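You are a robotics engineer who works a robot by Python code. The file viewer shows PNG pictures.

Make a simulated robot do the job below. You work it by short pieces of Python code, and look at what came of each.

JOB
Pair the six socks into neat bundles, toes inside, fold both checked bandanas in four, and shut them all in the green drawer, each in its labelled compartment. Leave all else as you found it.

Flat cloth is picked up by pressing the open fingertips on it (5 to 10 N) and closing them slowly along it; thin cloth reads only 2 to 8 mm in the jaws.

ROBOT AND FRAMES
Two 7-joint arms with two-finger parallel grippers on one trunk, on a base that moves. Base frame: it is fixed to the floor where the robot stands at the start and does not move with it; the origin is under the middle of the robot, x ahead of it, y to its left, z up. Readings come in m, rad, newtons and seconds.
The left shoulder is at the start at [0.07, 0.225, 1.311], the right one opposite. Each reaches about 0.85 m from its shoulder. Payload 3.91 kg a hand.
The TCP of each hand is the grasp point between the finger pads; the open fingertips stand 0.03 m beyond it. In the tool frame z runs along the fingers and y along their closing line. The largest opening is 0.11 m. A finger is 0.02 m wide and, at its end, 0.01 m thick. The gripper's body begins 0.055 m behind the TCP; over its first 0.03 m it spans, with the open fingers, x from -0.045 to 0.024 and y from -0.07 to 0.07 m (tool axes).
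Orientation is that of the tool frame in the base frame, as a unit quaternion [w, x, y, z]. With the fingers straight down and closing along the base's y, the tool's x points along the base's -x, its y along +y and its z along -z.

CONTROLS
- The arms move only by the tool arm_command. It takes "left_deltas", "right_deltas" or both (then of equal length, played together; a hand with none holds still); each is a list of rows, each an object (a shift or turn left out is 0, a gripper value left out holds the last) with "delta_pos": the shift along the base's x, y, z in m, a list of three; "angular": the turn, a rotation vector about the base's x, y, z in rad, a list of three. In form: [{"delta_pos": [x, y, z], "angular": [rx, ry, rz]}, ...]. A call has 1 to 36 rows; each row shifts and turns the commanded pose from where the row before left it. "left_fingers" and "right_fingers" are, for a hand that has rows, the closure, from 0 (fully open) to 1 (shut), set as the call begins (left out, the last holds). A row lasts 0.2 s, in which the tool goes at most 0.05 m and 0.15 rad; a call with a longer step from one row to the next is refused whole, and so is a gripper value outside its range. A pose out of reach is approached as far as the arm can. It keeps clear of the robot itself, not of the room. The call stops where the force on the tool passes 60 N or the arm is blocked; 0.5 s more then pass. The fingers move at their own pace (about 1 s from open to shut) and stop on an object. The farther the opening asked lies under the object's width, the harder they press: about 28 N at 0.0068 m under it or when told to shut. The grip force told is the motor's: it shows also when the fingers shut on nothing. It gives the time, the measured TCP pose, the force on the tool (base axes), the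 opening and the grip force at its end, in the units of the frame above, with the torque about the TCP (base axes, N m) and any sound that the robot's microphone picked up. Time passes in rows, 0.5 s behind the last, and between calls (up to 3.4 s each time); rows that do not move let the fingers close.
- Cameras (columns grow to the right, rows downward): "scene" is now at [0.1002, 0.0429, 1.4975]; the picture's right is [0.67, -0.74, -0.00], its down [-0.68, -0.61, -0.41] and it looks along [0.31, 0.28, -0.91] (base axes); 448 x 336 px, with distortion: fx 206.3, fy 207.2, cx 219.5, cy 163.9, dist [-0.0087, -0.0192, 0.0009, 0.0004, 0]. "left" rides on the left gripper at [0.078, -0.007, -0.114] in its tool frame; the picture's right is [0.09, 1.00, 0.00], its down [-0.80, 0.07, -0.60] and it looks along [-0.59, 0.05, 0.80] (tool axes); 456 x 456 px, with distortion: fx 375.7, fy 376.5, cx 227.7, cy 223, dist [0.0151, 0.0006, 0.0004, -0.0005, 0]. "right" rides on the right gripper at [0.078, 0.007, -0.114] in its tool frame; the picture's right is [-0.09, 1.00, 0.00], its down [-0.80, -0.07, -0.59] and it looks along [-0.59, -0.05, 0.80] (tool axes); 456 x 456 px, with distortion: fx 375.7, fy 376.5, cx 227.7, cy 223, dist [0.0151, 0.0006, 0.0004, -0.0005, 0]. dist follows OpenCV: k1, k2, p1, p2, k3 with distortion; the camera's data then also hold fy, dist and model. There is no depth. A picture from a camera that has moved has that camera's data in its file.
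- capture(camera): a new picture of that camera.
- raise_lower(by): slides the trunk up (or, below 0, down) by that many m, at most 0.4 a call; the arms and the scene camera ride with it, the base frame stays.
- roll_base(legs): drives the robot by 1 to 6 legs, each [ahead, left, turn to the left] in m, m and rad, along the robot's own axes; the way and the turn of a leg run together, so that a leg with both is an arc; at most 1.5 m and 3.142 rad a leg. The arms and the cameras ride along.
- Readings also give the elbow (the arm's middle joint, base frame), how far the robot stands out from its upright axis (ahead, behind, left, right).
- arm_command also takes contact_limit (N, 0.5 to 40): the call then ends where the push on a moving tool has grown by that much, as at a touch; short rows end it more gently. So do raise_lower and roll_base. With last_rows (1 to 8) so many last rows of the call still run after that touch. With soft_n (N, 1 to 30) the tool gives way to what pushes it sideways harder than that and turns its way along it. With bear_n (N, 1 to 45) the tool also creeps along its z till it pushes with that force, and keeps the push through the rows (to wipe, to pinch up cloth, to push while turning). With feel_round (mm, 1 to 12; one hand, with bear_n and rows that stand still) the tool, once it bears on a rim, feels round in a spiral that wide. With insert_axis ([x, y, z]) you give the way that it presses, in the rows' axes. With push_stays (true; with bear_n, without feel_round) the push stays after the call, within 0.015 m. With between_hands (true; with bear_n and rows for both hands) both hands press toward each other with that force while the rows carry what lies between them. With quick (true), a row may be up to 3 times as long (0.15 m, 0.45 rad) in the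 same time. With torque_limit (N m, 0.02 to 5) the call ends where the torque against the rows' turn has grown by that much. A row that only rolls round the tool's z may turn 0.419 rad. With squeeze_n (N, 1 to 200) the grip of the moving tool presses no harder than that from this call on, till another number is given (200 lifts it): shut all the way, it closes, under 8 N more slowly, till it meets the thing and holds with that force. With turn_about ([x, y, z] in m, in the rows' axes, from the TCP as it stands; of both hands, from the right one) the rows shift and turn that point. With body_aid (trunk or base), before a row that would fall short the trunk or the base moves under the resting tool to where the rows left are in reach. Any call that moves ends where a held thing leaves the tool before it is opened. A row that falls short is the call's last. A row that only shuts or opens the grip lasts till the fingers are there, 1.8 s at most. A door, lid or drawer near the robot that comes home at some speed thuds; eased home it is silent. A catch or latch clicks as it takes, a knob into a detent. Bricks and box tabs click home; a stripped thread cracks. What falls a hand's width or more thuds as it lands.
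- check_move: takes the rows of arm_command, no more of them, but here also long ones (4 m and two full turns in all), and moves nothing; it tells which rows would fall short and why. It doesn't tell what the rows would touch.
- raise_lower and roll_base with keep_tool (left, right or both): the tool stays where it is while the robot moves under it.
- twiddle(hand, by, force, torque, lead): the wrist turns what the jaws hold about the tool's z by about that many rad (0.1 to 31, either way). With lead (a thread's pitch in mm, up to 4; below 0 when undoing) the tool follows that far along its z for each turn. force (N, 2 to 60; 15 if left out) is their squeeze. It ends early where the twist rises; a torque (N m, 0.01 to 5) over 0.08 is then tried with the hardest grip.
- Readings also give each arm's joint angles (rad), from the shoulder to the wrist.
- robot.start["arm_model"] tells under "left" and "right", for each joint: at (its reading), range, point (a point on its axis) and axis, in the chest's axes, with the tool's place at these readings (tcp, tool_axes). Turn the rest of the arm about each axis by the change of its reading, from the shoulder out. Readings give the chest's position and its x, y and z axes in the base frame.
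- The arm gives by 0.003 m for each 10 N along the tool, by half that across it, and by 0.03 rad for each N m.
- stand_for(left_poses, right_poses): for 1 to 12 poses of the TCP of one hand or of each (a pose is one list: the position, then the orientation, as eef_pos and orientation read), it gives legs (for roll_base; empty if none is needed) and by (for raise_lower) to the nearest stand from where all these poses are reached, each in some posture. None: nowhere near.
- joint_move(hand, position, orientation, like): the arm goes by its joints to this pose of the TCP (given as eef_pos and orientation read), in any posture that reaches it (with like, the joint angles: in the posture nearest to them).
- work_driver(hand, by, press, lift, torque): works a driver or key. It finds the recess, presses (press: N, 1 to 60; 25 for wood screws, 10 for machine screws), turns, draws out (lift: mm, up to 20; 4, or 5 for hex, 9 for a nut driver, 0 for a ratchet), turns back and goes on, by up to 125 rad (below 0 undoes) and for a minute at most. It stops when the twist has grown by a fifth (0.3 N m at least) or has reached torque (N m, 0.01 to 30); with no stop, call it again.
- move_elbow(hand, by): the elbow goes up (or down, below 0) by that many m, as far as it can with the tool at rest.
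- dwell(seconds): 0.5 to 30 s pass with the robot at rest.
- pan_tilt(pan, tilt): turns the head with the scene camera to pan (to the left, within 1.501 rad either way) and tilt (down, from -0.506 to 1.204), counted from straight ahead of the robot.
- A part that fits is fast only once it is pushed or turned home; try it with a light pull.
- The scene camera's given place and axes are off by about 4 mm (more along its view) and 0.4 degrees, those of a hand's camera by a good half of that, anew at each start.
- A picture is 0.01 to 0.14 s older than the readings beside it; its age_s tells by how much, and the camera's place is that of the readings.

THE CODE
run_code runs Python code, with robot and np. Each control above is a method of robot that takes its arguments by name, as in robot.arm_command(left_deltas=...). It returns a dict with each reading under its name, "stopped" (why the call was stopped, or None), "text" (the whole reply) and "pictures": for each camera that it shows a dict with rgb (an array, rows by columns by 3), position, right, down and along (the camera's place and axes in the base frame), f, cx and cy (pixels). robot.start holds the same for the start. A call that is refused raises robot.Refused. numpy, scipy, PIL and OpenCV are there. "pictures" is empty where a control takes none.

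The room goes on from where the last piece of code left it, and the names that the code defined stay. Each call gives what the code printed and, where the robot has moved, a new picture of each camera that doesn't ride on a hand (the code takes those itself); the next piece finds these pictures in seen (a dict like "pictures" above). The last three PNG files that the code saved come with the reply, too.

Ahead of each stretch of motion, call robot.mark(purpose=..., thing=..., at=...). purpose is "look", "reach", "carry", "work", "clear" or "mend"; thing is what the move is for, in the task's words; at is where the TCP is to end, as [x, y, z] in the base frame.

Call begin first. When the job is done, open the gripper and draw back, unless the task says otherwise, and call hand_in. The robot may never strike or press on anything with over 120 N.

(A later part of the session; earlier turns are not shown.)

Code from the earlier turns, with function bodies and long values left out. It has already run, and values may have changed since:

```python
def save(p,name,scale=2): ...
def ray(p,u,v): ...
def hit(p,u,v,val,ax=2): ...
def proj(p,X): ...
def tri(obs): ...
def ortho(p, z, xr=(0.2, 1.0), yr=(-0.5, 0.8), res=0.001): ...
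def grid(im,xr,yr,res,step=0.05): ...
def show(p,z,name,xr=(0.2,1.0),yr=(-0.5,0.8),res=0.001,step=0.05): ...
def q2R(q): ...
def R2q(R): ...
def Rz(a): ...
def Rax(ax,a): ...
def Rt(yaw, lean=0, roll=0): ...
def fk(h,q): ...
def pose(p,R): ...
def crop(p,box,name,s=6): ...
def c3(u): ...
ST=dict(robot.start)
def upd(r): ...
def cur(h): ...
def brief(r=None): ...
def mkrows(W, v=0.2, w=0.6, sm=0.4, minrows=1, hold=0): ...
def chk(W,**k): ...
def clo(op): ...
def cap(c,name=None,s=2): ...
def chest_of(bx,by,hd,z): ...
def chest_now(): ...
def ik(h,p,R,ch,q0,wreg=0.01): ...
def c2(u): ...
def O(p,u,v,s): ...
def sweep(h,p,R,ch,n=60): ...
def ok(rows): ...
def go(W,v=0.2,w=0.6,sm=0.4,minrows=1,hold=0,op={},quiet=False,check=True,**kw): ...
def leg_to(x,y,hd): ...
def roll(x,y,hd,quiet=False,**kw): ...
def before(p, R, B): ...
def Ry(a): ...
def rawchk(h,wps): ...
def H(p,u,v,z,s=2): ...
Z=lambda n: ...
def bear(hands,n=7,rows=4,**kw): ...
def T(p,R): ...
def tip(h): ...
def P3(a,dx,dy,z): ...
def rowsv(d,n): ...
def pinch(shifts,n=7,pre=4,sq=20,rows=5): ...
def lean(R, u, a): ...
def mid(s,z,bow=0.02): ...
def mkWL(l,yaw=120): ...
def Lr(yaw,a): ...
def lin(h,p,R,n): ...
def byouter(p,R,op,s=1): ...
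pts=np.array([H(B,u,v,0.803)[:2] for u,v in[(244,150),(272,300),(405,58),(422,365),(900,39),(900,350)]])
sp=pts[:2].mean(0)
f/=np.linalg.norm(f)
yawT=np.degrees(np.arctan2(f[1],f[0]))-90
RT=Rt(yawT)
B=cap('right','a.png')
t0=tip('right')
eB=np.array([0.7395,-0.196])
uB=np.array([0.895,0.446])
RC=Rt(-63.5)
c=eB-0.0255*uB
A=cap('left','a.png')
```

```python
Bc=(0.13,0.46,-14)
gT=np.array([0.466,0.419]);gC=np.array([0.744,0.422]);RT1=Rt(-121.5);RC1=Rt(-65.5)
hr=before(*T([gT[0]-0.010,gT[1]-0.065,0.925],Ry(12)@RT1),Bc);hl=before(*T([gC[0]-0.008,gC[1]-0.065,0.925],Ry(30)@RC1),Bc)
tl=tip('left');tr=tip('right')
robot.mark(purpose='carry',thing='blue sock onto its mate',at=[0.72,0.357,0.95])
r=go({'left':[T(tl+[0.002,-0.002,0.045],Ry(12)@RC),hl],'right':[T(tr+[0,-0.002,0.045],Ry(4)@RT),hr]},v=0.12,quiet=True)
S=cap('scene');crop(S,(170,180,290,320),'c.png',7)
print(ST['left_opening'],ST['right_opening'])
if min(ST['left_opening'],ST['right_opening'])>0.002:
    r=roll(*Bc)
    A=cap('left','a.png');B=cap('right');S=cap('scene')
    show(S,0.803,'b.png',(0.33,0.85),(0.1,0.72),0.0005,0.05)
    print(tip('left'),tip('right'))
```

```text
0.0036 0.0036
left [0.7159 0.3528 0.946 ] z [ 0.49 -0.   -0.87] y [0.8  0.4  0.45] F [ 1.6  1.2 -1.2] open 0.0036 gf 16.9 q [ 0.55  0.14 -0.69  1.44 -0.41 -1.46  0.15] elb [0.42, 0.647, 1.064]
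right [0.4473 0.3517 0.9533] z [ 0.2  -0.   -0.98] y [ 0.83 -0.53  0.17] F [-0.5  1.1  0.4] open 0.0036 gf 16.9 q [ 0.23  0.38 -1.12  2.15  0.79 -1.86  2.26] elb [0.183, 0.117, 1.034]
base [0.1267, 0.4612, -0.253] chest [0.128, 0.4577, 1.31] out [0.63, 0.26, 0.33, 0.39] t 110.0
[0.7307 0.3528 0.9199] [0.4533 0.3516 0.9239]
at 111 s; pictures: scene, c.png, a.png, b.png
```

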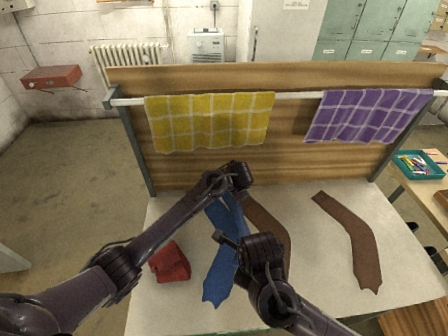

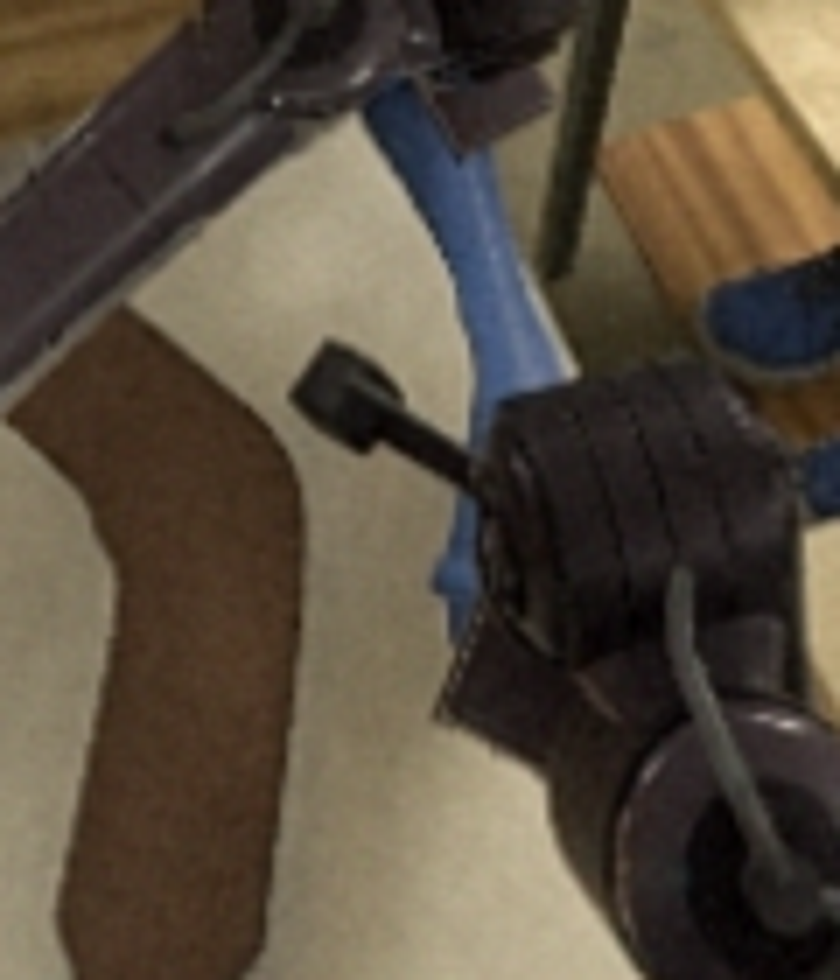

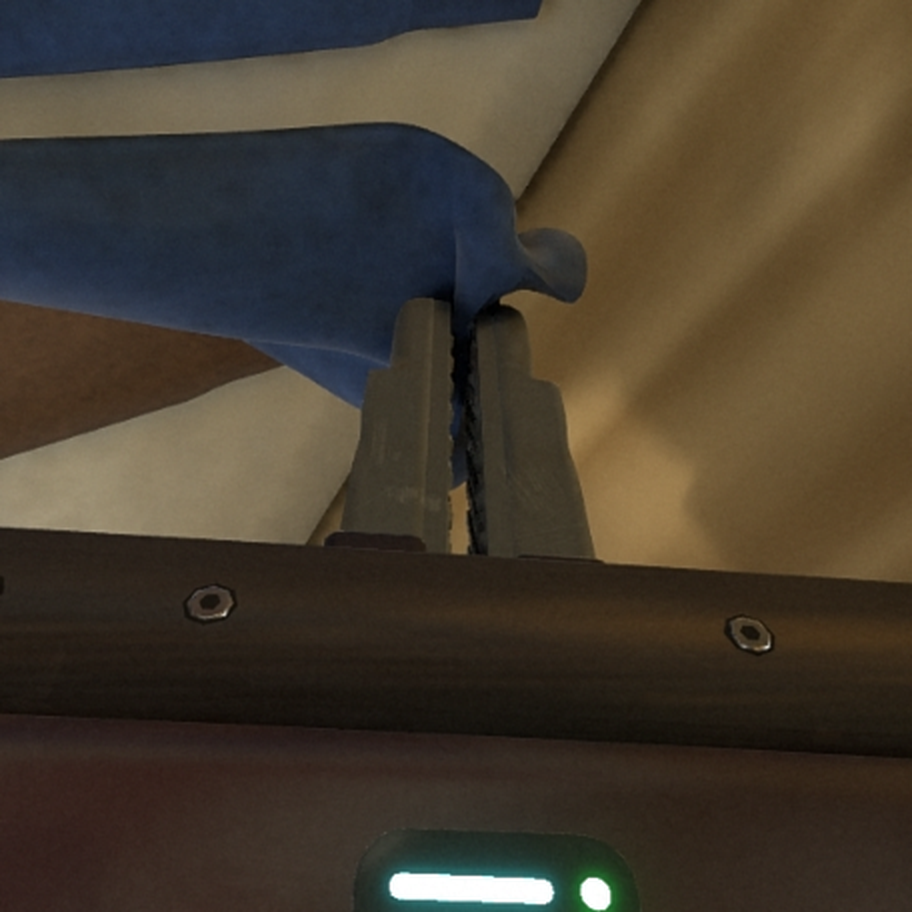

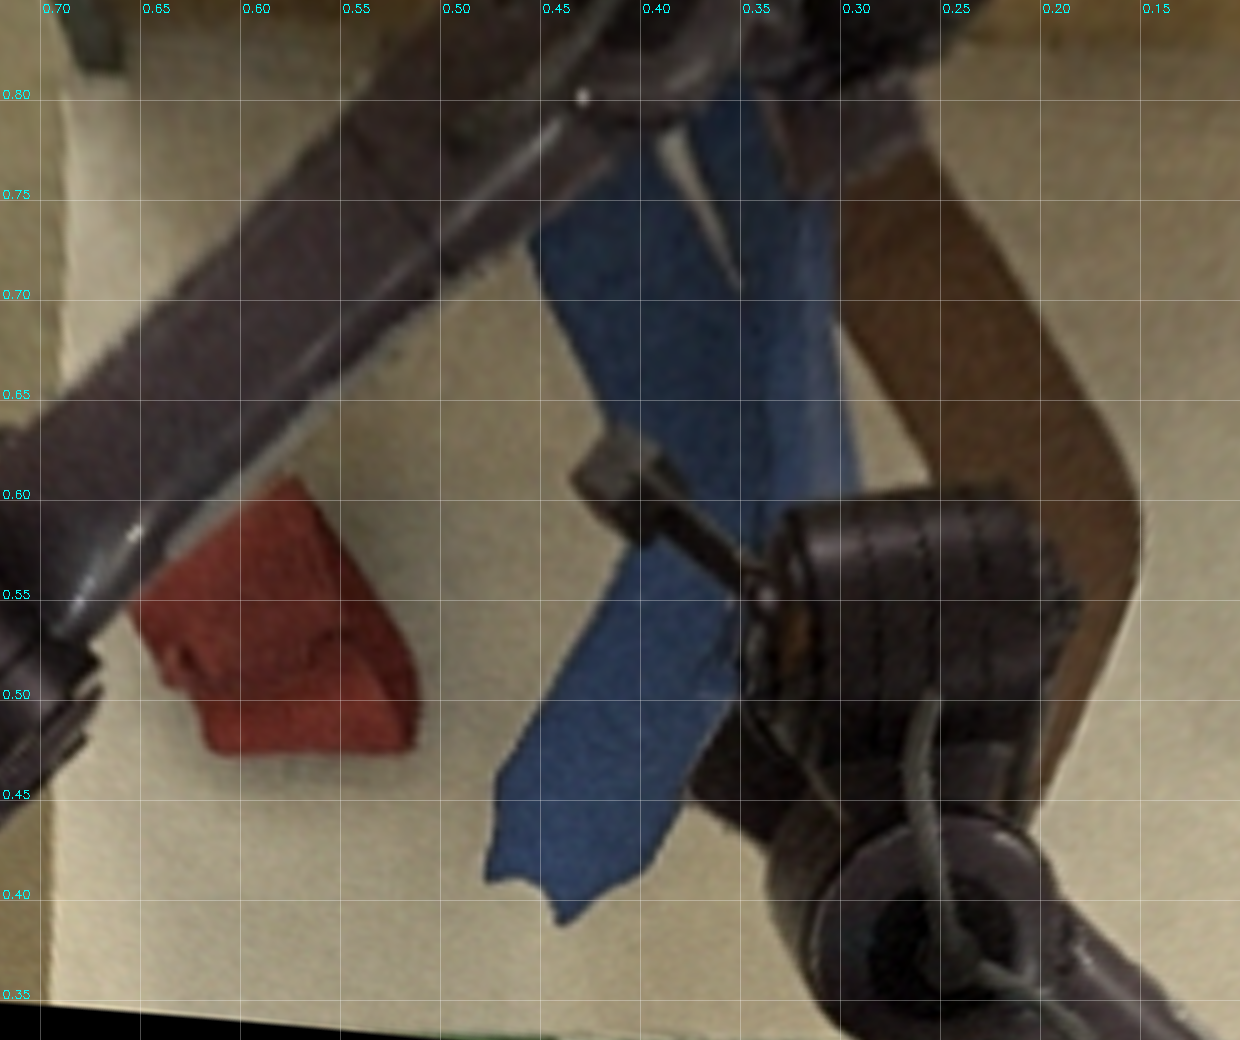

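```python
robot.mark(purpose='carry',thing='blue sock onto its mate',at=[0.733,0.421,0.845])
uC=np.array([0.91,0.415])
r=go({'right':[T(P3(gT,-0.002,-0.058,0.895),Ry(10)@RT1),T(P3(gT,0,-0.022,0.868),Ry(6)@RT1),T(P3(gT,0,-0.001,0.838),Ry(3)@RT1),T(P3(gT,0,-0.002,0.809),RT1)],
      'left':[T(P3(gC,-0.002,-0.058,0.895),Ry(28)@RC1),T(P3(gC,-0.001,-0.022,0.868),lean(Ry(12)@RC1,uC,16)),T(P3(gC,-0.001,-0.001,0.840),lean(Ry(5)@RC1,uC,25)),T(P3(gC,-0.001,-0.002,0.819),lean(RC1,uC,30))]},v=0.08)
A=cap('left','a.png');B=cap('right','b.png');S=cap('scene')
show(S,0.805,'c.png',(0.33,0.85),(0.2,0.62),0.0005,0.05)
```

```text
> left joints allow a turn about the tool's z of: [4.887, -1.047]
  > right joints allow a turn about the tool's z of: [1.396, -2.443]
left [0.729  0.4154 0.8451] z [ 0.45  0.2  -0.87] y [0.79 0.36 0.5 ] F [2.3 1.3 0. ] open 0.0036 gf 17.0 q [ 0.61  0.21 -0.88  1.18 -0.31 -1.37  0.17] elb [0.433, 0.663, 1.074]
right [0.4658 0.4181 0.839 ] z [ 0. -0. -1.] y [ 0.85 -0.52  0.  ] F [-0.5  0.3  1. ] open 0.0036 gf 16.5 q [ 0.1   0.02 -1.    1.63  0.76 -1.7   2.1 ] elb [0.178, 0.226, 1.013]
base [0.1266, 0.4616, -0.253] chest [0.1281, 0.4612, 1.31] out [0.63, 0.26, 0.35, 0.29] t 114.7
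at 115 s; pictures: scene, a.png, b.png, c.png
```

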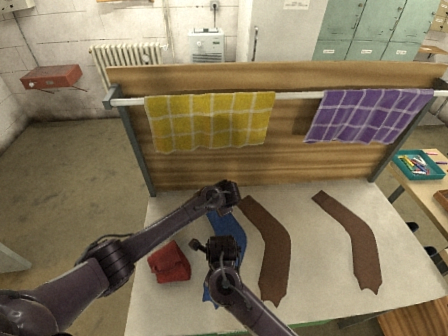

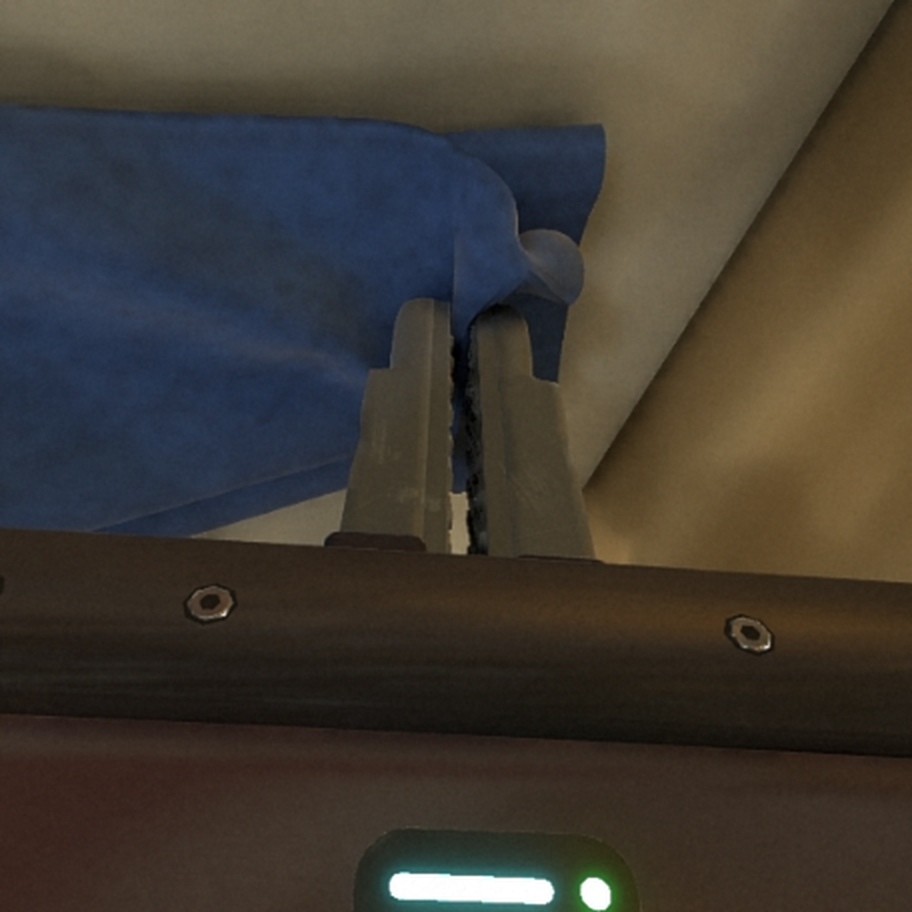

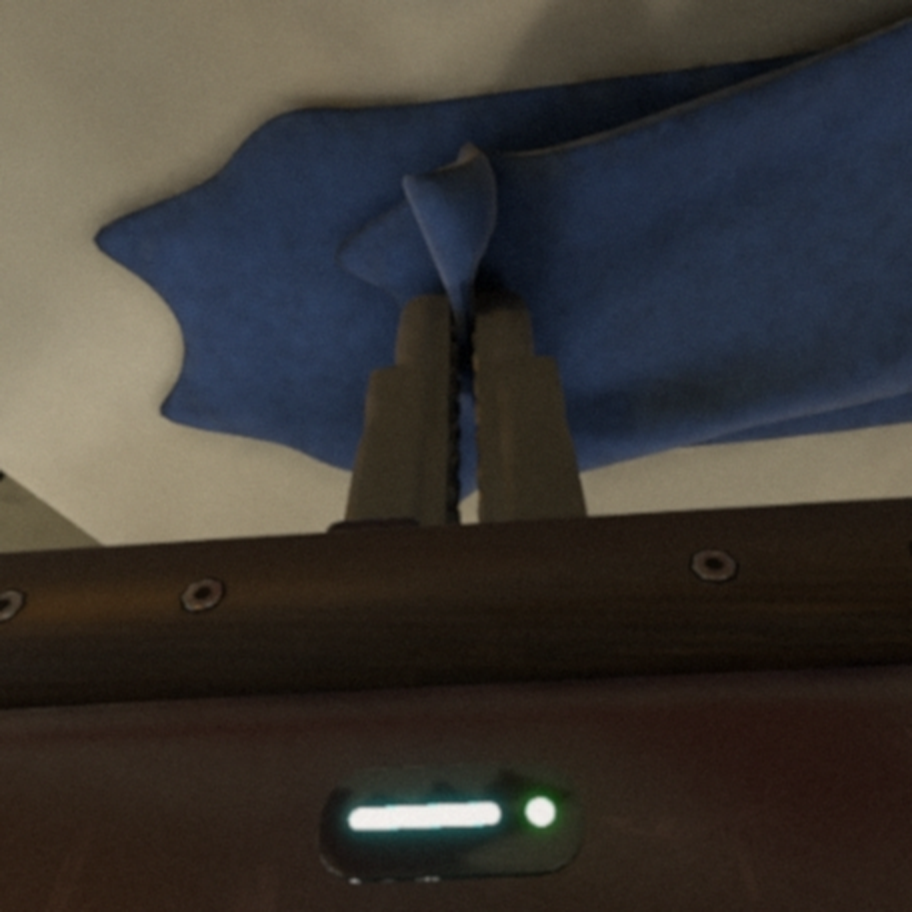

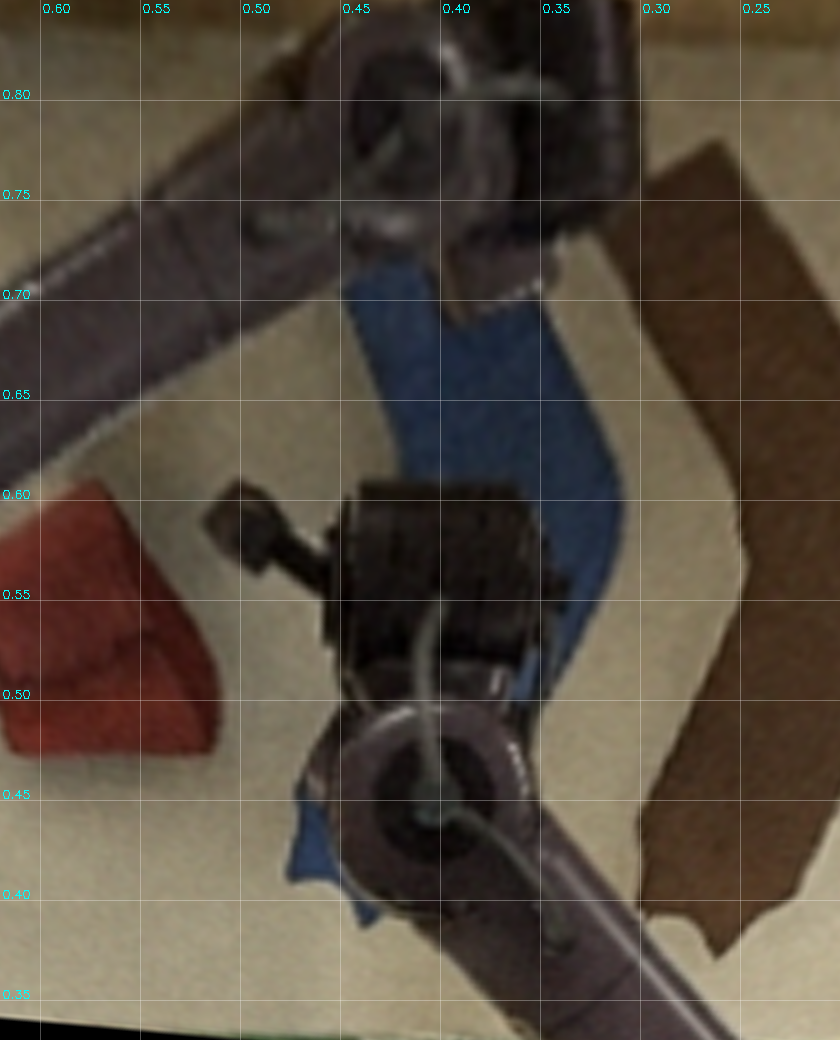

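```python
robot.mark(purpose='reach',thing='toes of the blue pair',at=[0.443,0.434,0.834])
fB=np.array([0.855,-0.52]);tr=tip('right');tl=tip('left');Rk=cur('left')[1]
r=go({'right':[T([*(tr[:2]-0.026*fB+[0.001,0.002]),0.807],RT1)],'left':[T(tl+0.016*Rk[:,1]+[0,-0.002,-0.002],Rk)]},v=0.05,sm=0.2,op={'right':0.062,'left':0.04})
A=cap('left','a.png');B=cap('right','b.png')
```

```text
> left joints allow a turn about the tool's z of: [4.887, -2.094]
  > right joints allow a turn about the tool's z of: [1.222, -2.618]
left [0.7418 0.4186 0.851 ] z [ 0.45  0.2  -0.87] y [0.79 0.36 0.5 ] F [ 0.3  1.3 -0.8] open 0.0395 gf 0.1 q [ 0.63  0.2  -0.86  1.15 -0.32 -1.36  0.16] elb [0.438, 0.66, 1.077]
right [0.4442 0.4334 0.837 ] z [-0.  0. -1.] y [ 0.85 -0.52 -0.  ] F [ 0.5 -0.6  1. ] open 0.0616 gf 0.0 q [ 0.08  0.04 -1.06  1.66  0.79 -1.7   2.14] elb [0.17, 0.224, 1.012]
base [0.1266, 0.4616, -0.253] chest [0.128, 0.4612, 1.31] out [0.65, 0.26, 0.35, 0.29] t 116.6
at 117 s; pictures: scene, a.png, b.png
```

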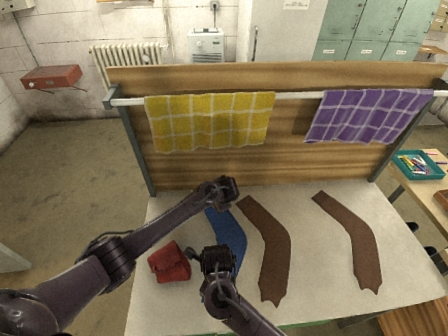

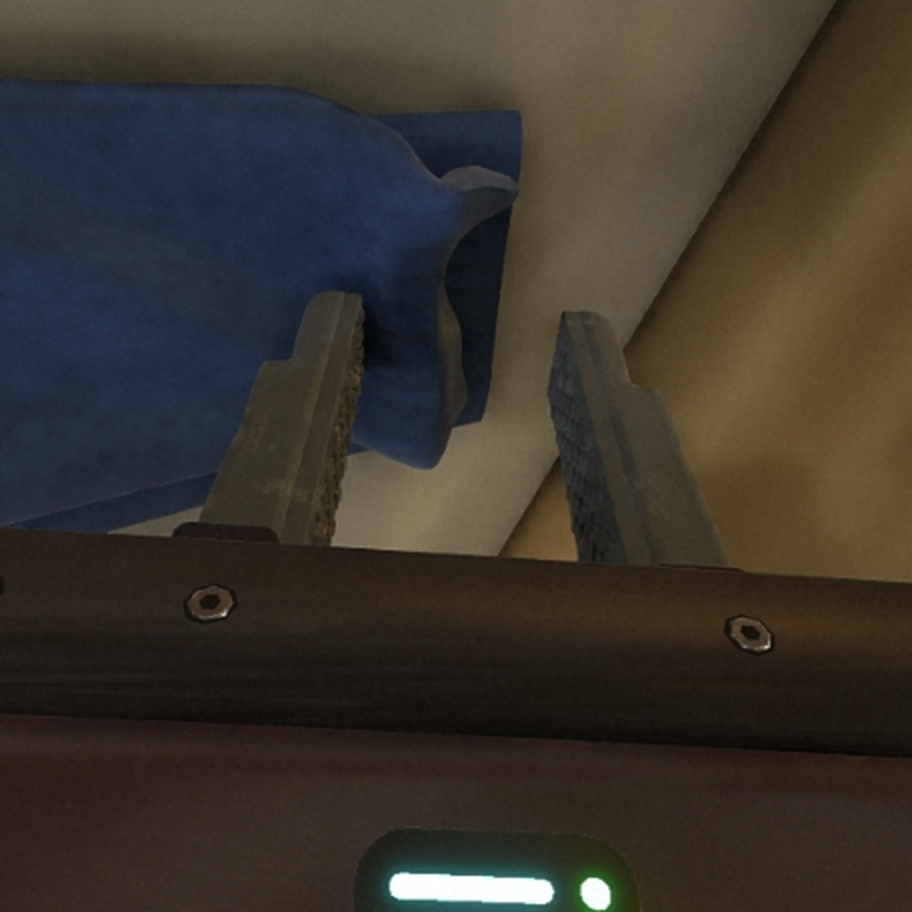

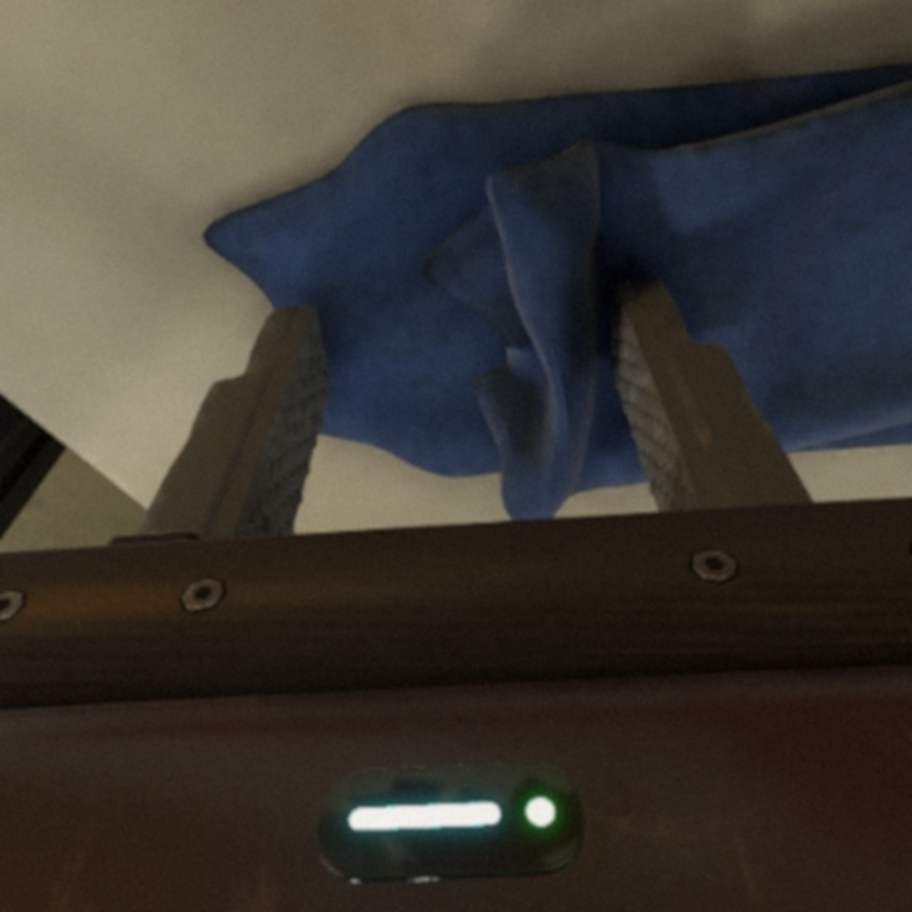

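```python
tr=tip('right');tl=tip('left')
r=go({'right':[T([*(tr[:2]+0.002*fB),0.8055],lean(RT1,fB,1))],'left':[T(tl+[0,0.003,0.04],Rk),T([0.715,0.52,0.875],Ry(24)@RC1)]},v=0.13,quiet=True)
r=pinch({'right':0.025*fB},rows=7)
B=cap('right','a.png')
```

```text
pressed [('right', array([0.4463, 0.4332, 0.8331]), [-2.8, 1.0, 7.1])]
  > right joints allow a turn about the tool's z of: [1.396, -2.793]
left [0.7023 0.5212 0.9023] z [ 0.41  0.   -0.91] y [0.83 0.41 0.37] F [ 0.7 -1.2  0.1] open 0.0395 gf 0.0 q [ 0.19  0.27 -0.22  1.68 -0.63 -1.4  -0.01] elb [0.337, 0.716, 1.028]
right [0.4681 0.4207 0.8336] z [ 0.01 -0.01 -1.  ] y [ 0.85 -0.53  0.02] F [-2.5  0.3  6.9] open 0.0081 gf 18.5 q [ 0.1   0.01 -1.    1.6   0.77 -1.68  2.1 ] elb [0.179, 0.229, 1.013]
base [0.1266, 0.4616, -0.253] chest [0.1269, 0.4621, 1.3101] out [0.58, 0.26, 0.37, 0.29] t 121.8
at 122 s; pictures: scene, a.png
```

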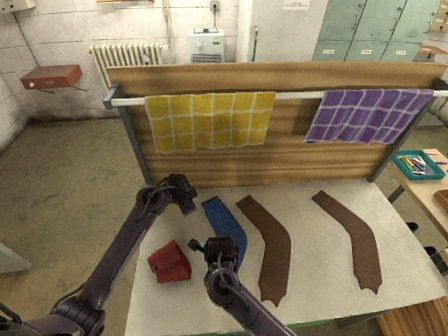

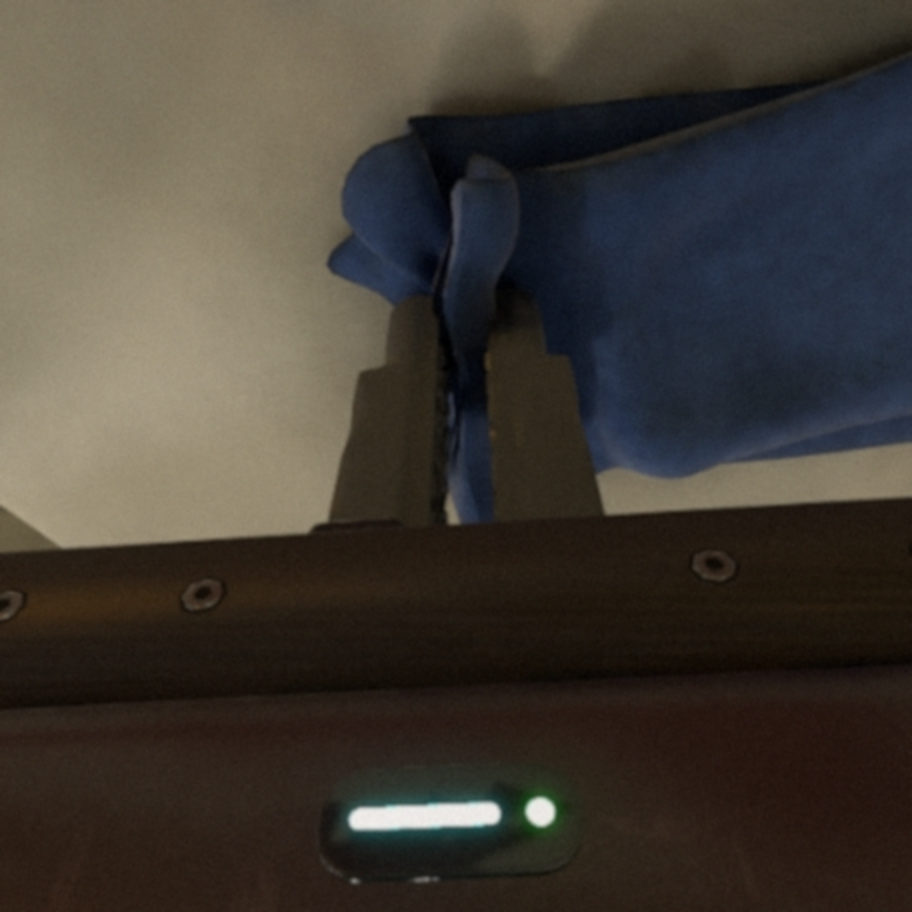

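```python
def toefold(h,d,b,y0,y1,l=11):
    t0=tip(h);a=t0+np.array([*d,0]);b=np.array(b)
    def mid(s,z):
        p=a+(b-a)*s;p[1]-=0.015*np.sin(np.pi*s);p[2]=z;return p
    Y=lambda k:Rt(y0+(y1-y0)*k)
    return [T(t0+np.array([*d,0])*0.15+[0,0,0.008],Y(0)),T(a+[0,0,0.010],Y(0.03)),T(mid(0.12,0.855),Ry(4)@Y(0.14)),T(mid(0.35,0.888),Ry(8)@Y(0.35)),T(mid(0.6,0.892),Ry(l)@Y(0.6)),T(mid(0.87,0.862),Ry(l)@Y(0.86)),T(b,Ry(l)@Y(1))]
robot.mark(purpose='work',thing='fold the blue toes onto the leg',at=[0.622,0.397,0.85])
WR=toefold('right',[-0.042,0.002],[0.629,0.396,0.820],-121.5,-66)
WL=lin('left',[0.70,0.64,0.885],Ry(24)@RC1,5)
r=go({'right':WR,'left':WL},v=0.11)
B=cap('right','a.png');S=cap('scene');show(S,0.805,'b.png',(0.45,0.85),(0.2,0.62),0.0004,0.05);show(B,0.806,'c.png',(0.45,0.85),(0.2,0.62),0.0004,0.05)
```

```text
> left joints allow a turn about the tool's z of: [4.014, -4.363]
  > right joints allow a turn about the tool's z of: [0.0, -6.283]
left [0.6884 0.6393 0.9126] z [ 0.41 -0.   -0.91] y [0.83 0.42 0.37] F [ 1.8  0.2 -0.4] open 0.0395 gf 0.1 q [ 0.02  0.17  0.25  1.82 -0.9  -1.39 -0.19] elb [0.286, 0.709, 1.015]
right [0.6227 0.3949 0.8474] z [ 0.19  0.   -0.98] y [0.9  0.41 0.18] F [-1.3  1.2  2.6] open 0.0073 gf 20.8 q [ 0.32 -0.13 -0.64  1.3  -0.14 -1.45  1.7 ] elb [0.254, 0.247, 1.034]
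base [0.1266, 0.4616, -0.253] chest [0.128, 0.4622, 1.3096] out [0.55, 0.26, 0.4, 0.28] t 126.5
at 127 s; pictures: scene, a.png, b.png, c.png
```

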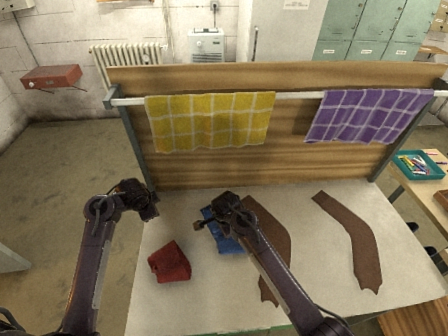

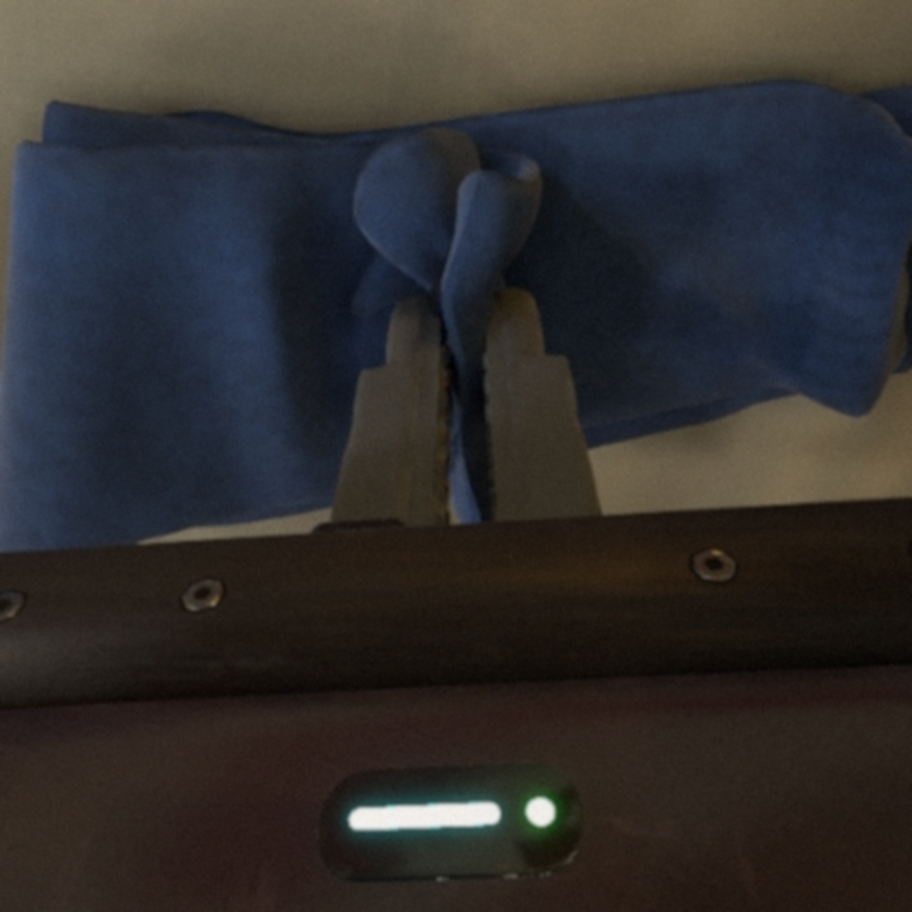

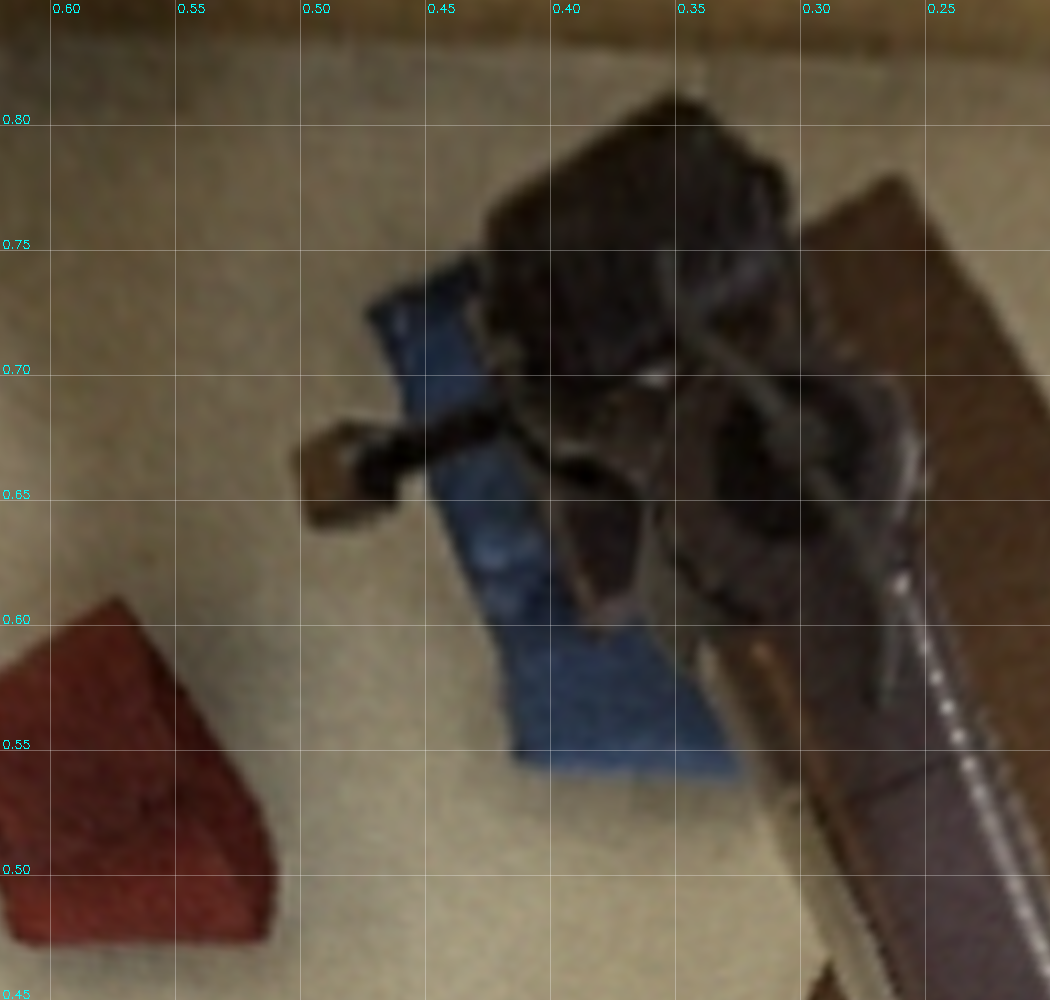

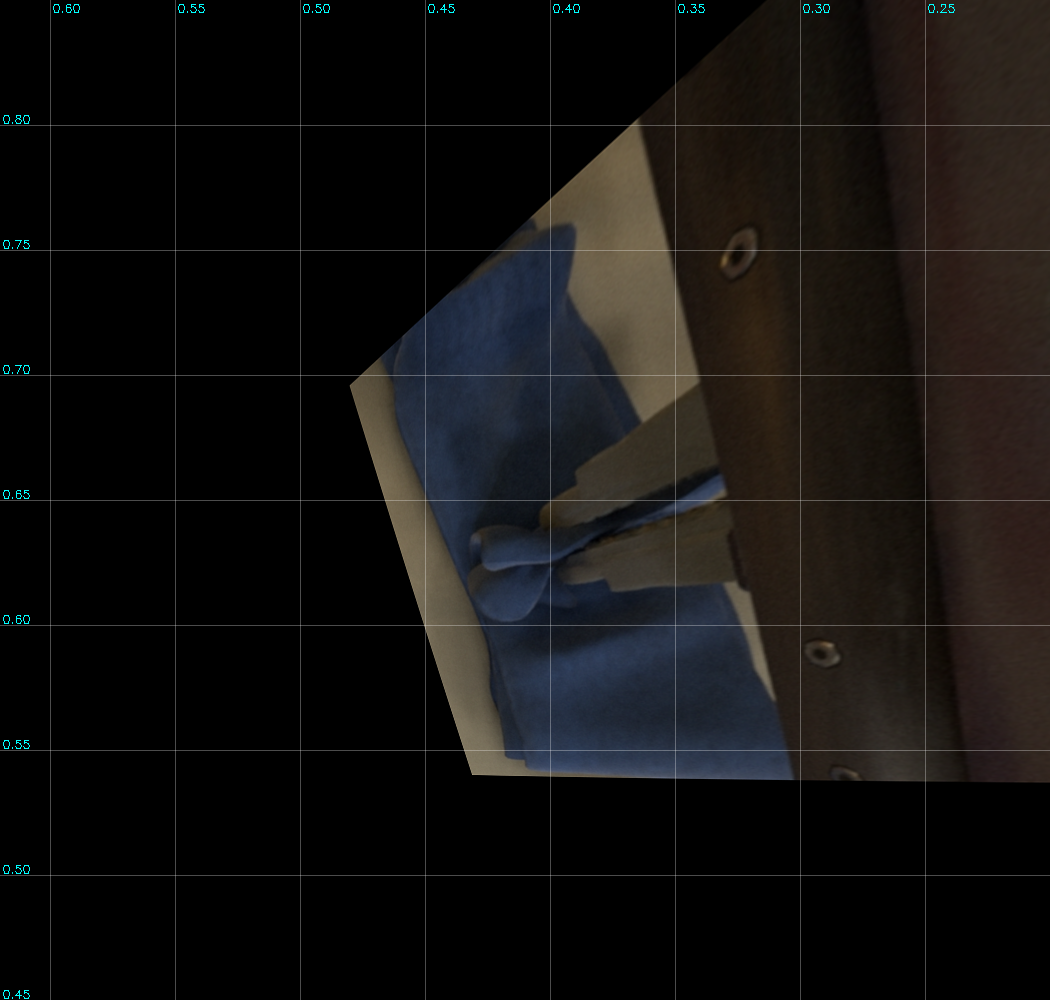

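```python
robot.mark(purpose='clear',thing='blue toes',at=[0.46,0.17,0.91])
t0=tip('right');Rn=cur('right')[1]
r=go({'right':[T(t0+[-0.003,-0.001,0.002],Rn)]},minrows=3,sm=0.2,op={'right':0.034},quiet=True)
robot.mark(purpose='reach',thing='cuffs of the blue pair',at=[0.715,0.43,0.875])
r=go({'right':[T(t0+[-0.008,-0.002,0.055],Rn),T([0.55,0.28,0.88],Ry(10)@Rt(-78)),T([0.47,0.17,0.88],Ry(8)@Rt(-95))],
      'left':[T([0.705,0.62,0.885],Ry(23)@RC1),T([0.715,0.53,0.875],Ry(15)@RC1),T([0.716,0.432,0.848],Ry(3)@RC1)]},v=0.15,op={'left':0.042})
A=cap('left','a.png');show(A,0.804,'b.png',(0.58,0.8),(0.32,0.52),0.00025,0.02)
```

```text
> left joints allow a turn about the tool's z of: [4.014, -4.189]
  > right joints allow a turn about the tool's z of: [2.269, -0.698]
left [0.714  0.4313 0.8782] z [ 0.05  0.   -1.  ] y [0.91 0.42 0.05] F [ 0.9  1.5 -1.9] open 0.0426 gf 0.0 q [ 0.5  -0.07 -0.1   1.16 -0.66 -1.63 -0.11] elb [0.397, 0.6, 1.057]
right [0.4651 0.1695 0.9098] z [ 0.14 -0.   -0.99] y [ 0.99 -0.09  0.14] F [-1.7  0.3  0.8] open 0.0343 gf 0.1 q [-0.22 -0.07  0.    2.08 -0.17 -1.73  1.55] elb [0.097, 0.256, 1.013]
base [0.1266, 0.4616, -0.253] chest [0.1278, 0.4603, 1.31] out [0.64, 0.26, 0.28, 0.28] t 131.9
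at 132 s; pictures: scene, a.png, b.png
```

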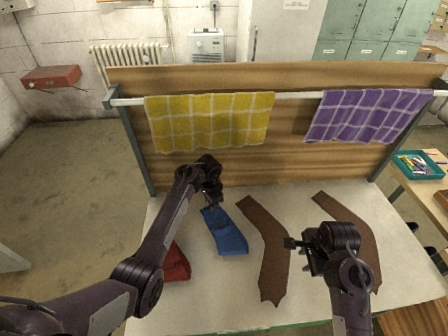

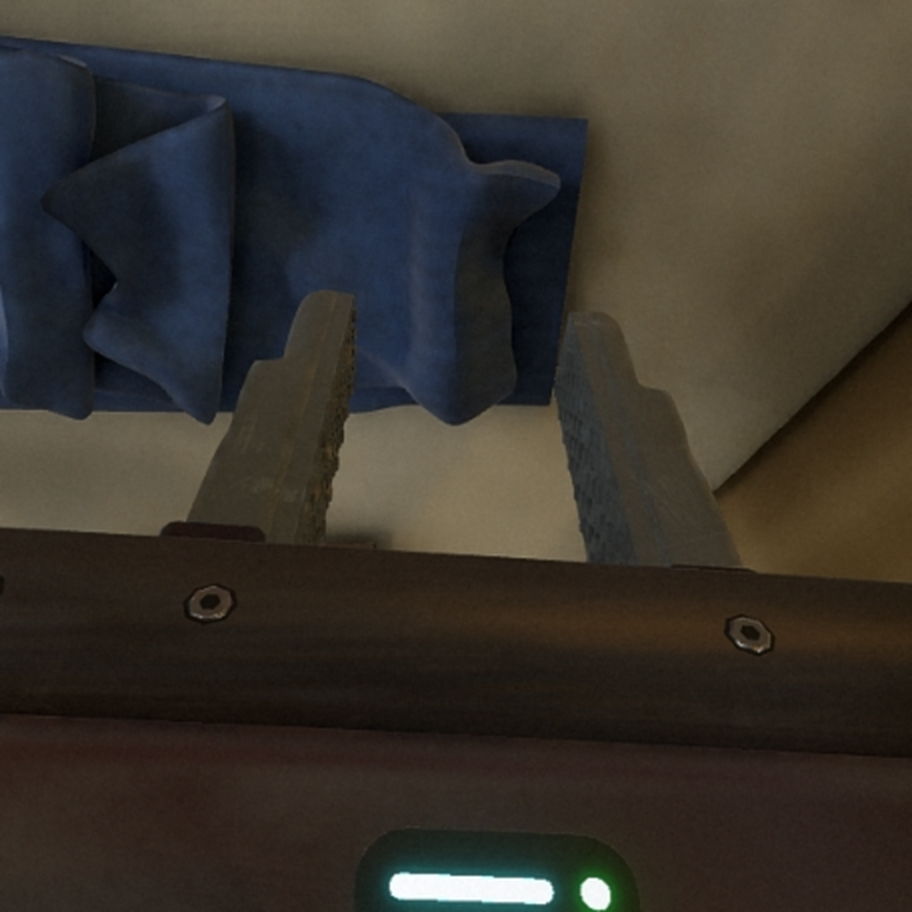

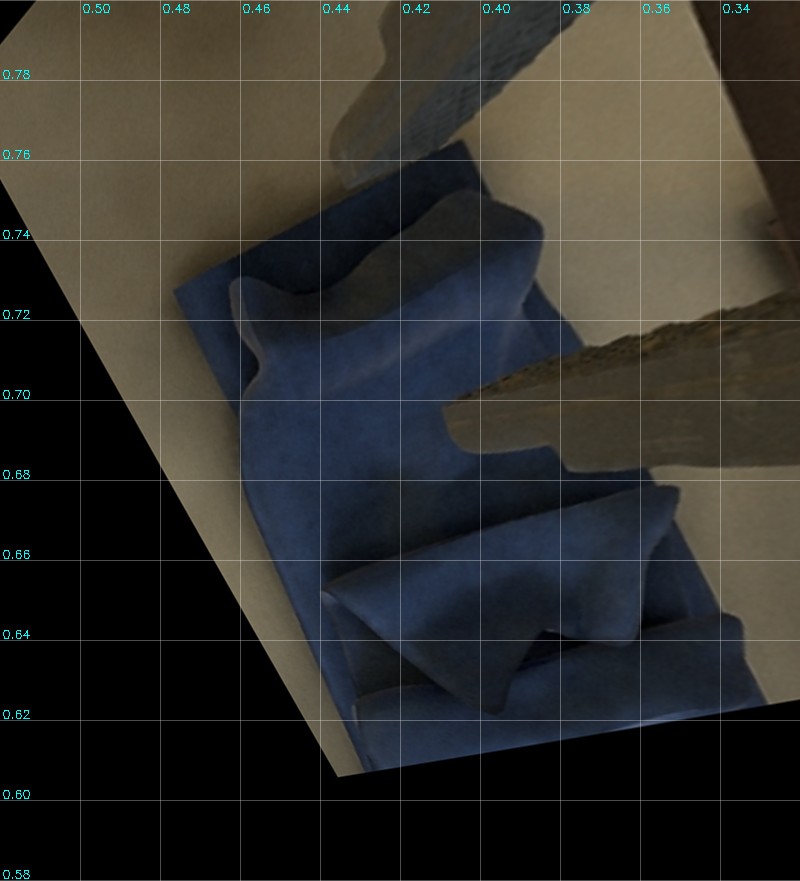

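```python
uC=np.array([0.887,0.462]);RC2=Rt(-62.5);c=np.array([0.746,0.4405])-0.0268*uC
r=go({'left':[T([*c,0.828],RC2),T([*c,0.807],lean(RC2,uC,-2))]},v=0.08,quiet=True)
r=pinch({'left':-0.012*uC},rows=6)
A=cap('left','a.png')
```

```text
pressed [('left', array([0.7233, 0.428 , 0.8338]), [0.1, 1.1, 8.7])]
  > left joints allow a turn about the tool's z of: [4.887, -2.618]
left [0.7144 0.4224 0.834 ] z [-0.03 -0.02 -1.  ] y [ 0.89  0.46 -0.03] F [2.9 1.3 6.9] open 0.0065 gf 17.2 q [ 0.56 -0.07 -0.12  0.94 -0.59 -1.51 -0.11] elb [0.413, 0.596, 1.068]
right [0.465  0.1697 0.9099] z [ 0.14 -0.   -0.99] y [ 0.99 -0.09  0.14] F [-1.9  1.   1.3] open 0.0343 gf 0.0 q [-0.21 -0.07  0.    2.08 -0.17 -1.73  1.55] elb [0.098, 0.256, 1.013]
base [0.1266, 0.4617, -0.251] chest [0.1269, 0.4606, 1.3101] out [0.64, 0.26, 0.28, 0.28] t 136.1
at 136 s; pictures: scene, a.png
```

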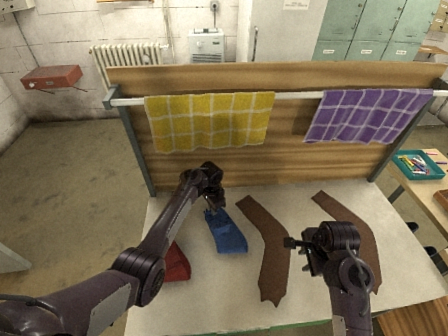

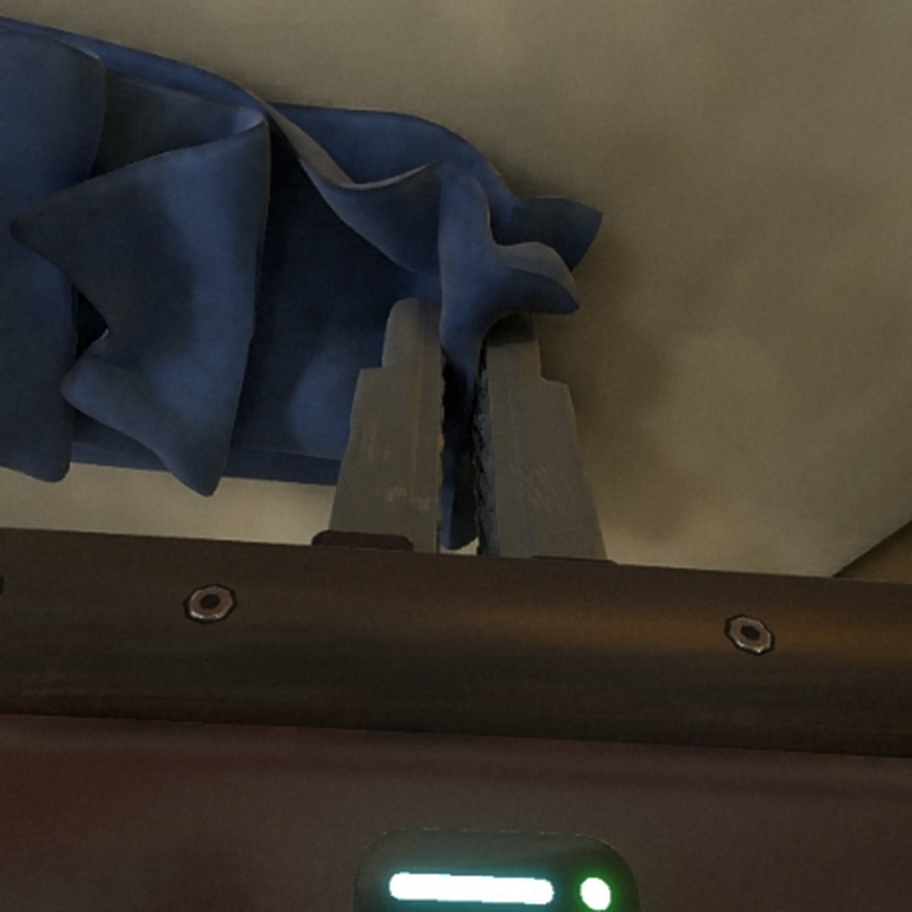

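```python
def cufffold(h,b,y0,y1):
    a=tip(h)[:2];b=np.array(b)
    Pp=lambda s,z:[*(a+(b-a)*s),z]
    Y=lambda k:y0+(y1-y0)*k
    return [T(Pp(0.055,0.845),Lr(Y(0.05),4)),T(Pp(0.3,0.874),Lr(Y(0.3),12)),T(Pp(0.64,0.873),Lr(Y(0.55),20)),T(Pp(0.88,0.852),Lr(Y(0.85),27)),T(Pp(1,0.831),Lr(Y(1),30))]
robot.mark(purpose='work',thing='fold the blue cuffs over the toes',at=[0.572,0.368,0.857])
r=go({'left':cufffold('left',[0.584,0.370],-62.5,-70)},v=0.08)
A=cap('left','a.png')
```

```text
> left joints allow a turn about the tool's z of: [4.363, -4.014]
left [0.5679 0.3652 0.8533] z [ 0.46  0.17 -0.87] y [0.82 0.3  0.49] F [1.4 0.  0.9] open 0.0062 gf 15.3 q [ 0.48  0.23 -1.3   1.55  0.57 -1.61 -0.32] elb [0.396, 0.675, 1.05]
right [0.4651 0.1694 0.9098] z [ 0.14 -0.   -0.99] y [ 0.99 -0.09  0.14] F [-2.2 -0.1  1. ] open 0.0343 gf 0.0 q [-0.21 -0.07  0.    2.08 -0.17 -1.73  1.55] elb [0.098, 0.256, 1.014]
base [0.1266, 0.4616, -0.253] chest [0.127, 0.4602, 1.3103] out [0.49, 0.26, 0.34, 0.28] t 141.5
at 142 s; pictures: scene, a.png
```

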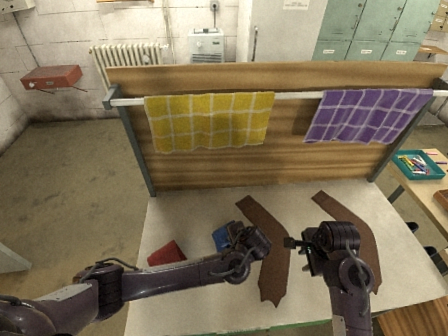

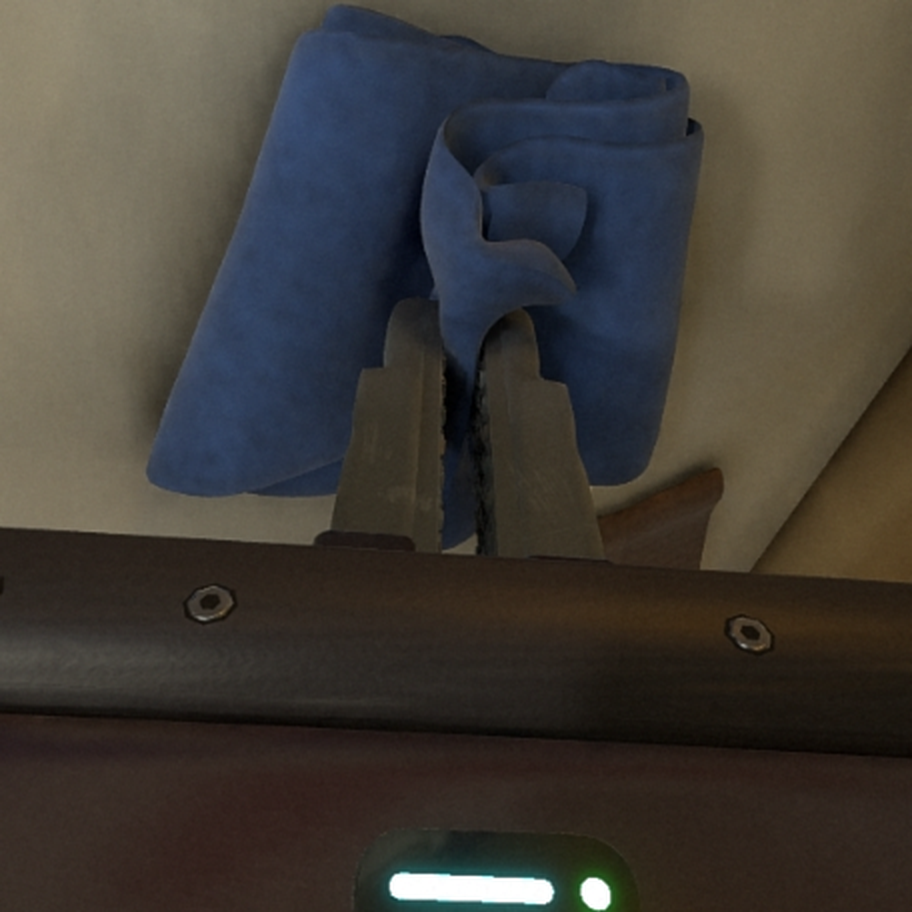

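```python
robot.mark(purpose='clear',thing='blue bundle',at=[0.57,0.39,0.91])
t0=tip('left');Rk=cur('left')[1]
r=go({'left':[T(t0+[-0.004,0.003,0.008],Rk)]},v=0.04,sm=0.2,minrows=3,op={'left':0.04},quiet=True)
r=go({'left':[T(t0+[-0.018,-0.002,0.03],Rk),T(t0+[-0.01,0.01,0.06],Lr(-68,20))]},v=0.1)
A=cap('left','a.png')
```

```text
CHECK: left hand would fall short: row 4, 5, 6 (row 4: the arm would meet the robot's body; short by 0.007 m and 0.035 rad; another posture of the arm reaches the last pose; with body_aid the robot looks for a place from which the rows are in reach)
Traceback (most recent call last):
  File "code54", line 5, in <module>
    r=go({'left':[T(t0+[-0.018,-0.002,0.03],Rk),T(t0+[-0.01,0.01,0.06],Lr(-68,20))]},v=0.1)
  File "code10", line 9, in go
    if check and not ok(rows): raise RuntimeError('not moved')
                               ^^^^^^^^^^^^^^^^^^^^^^^^^^^^^^^
RuntimeError: not moved
at 143 s; pictures: scene
```

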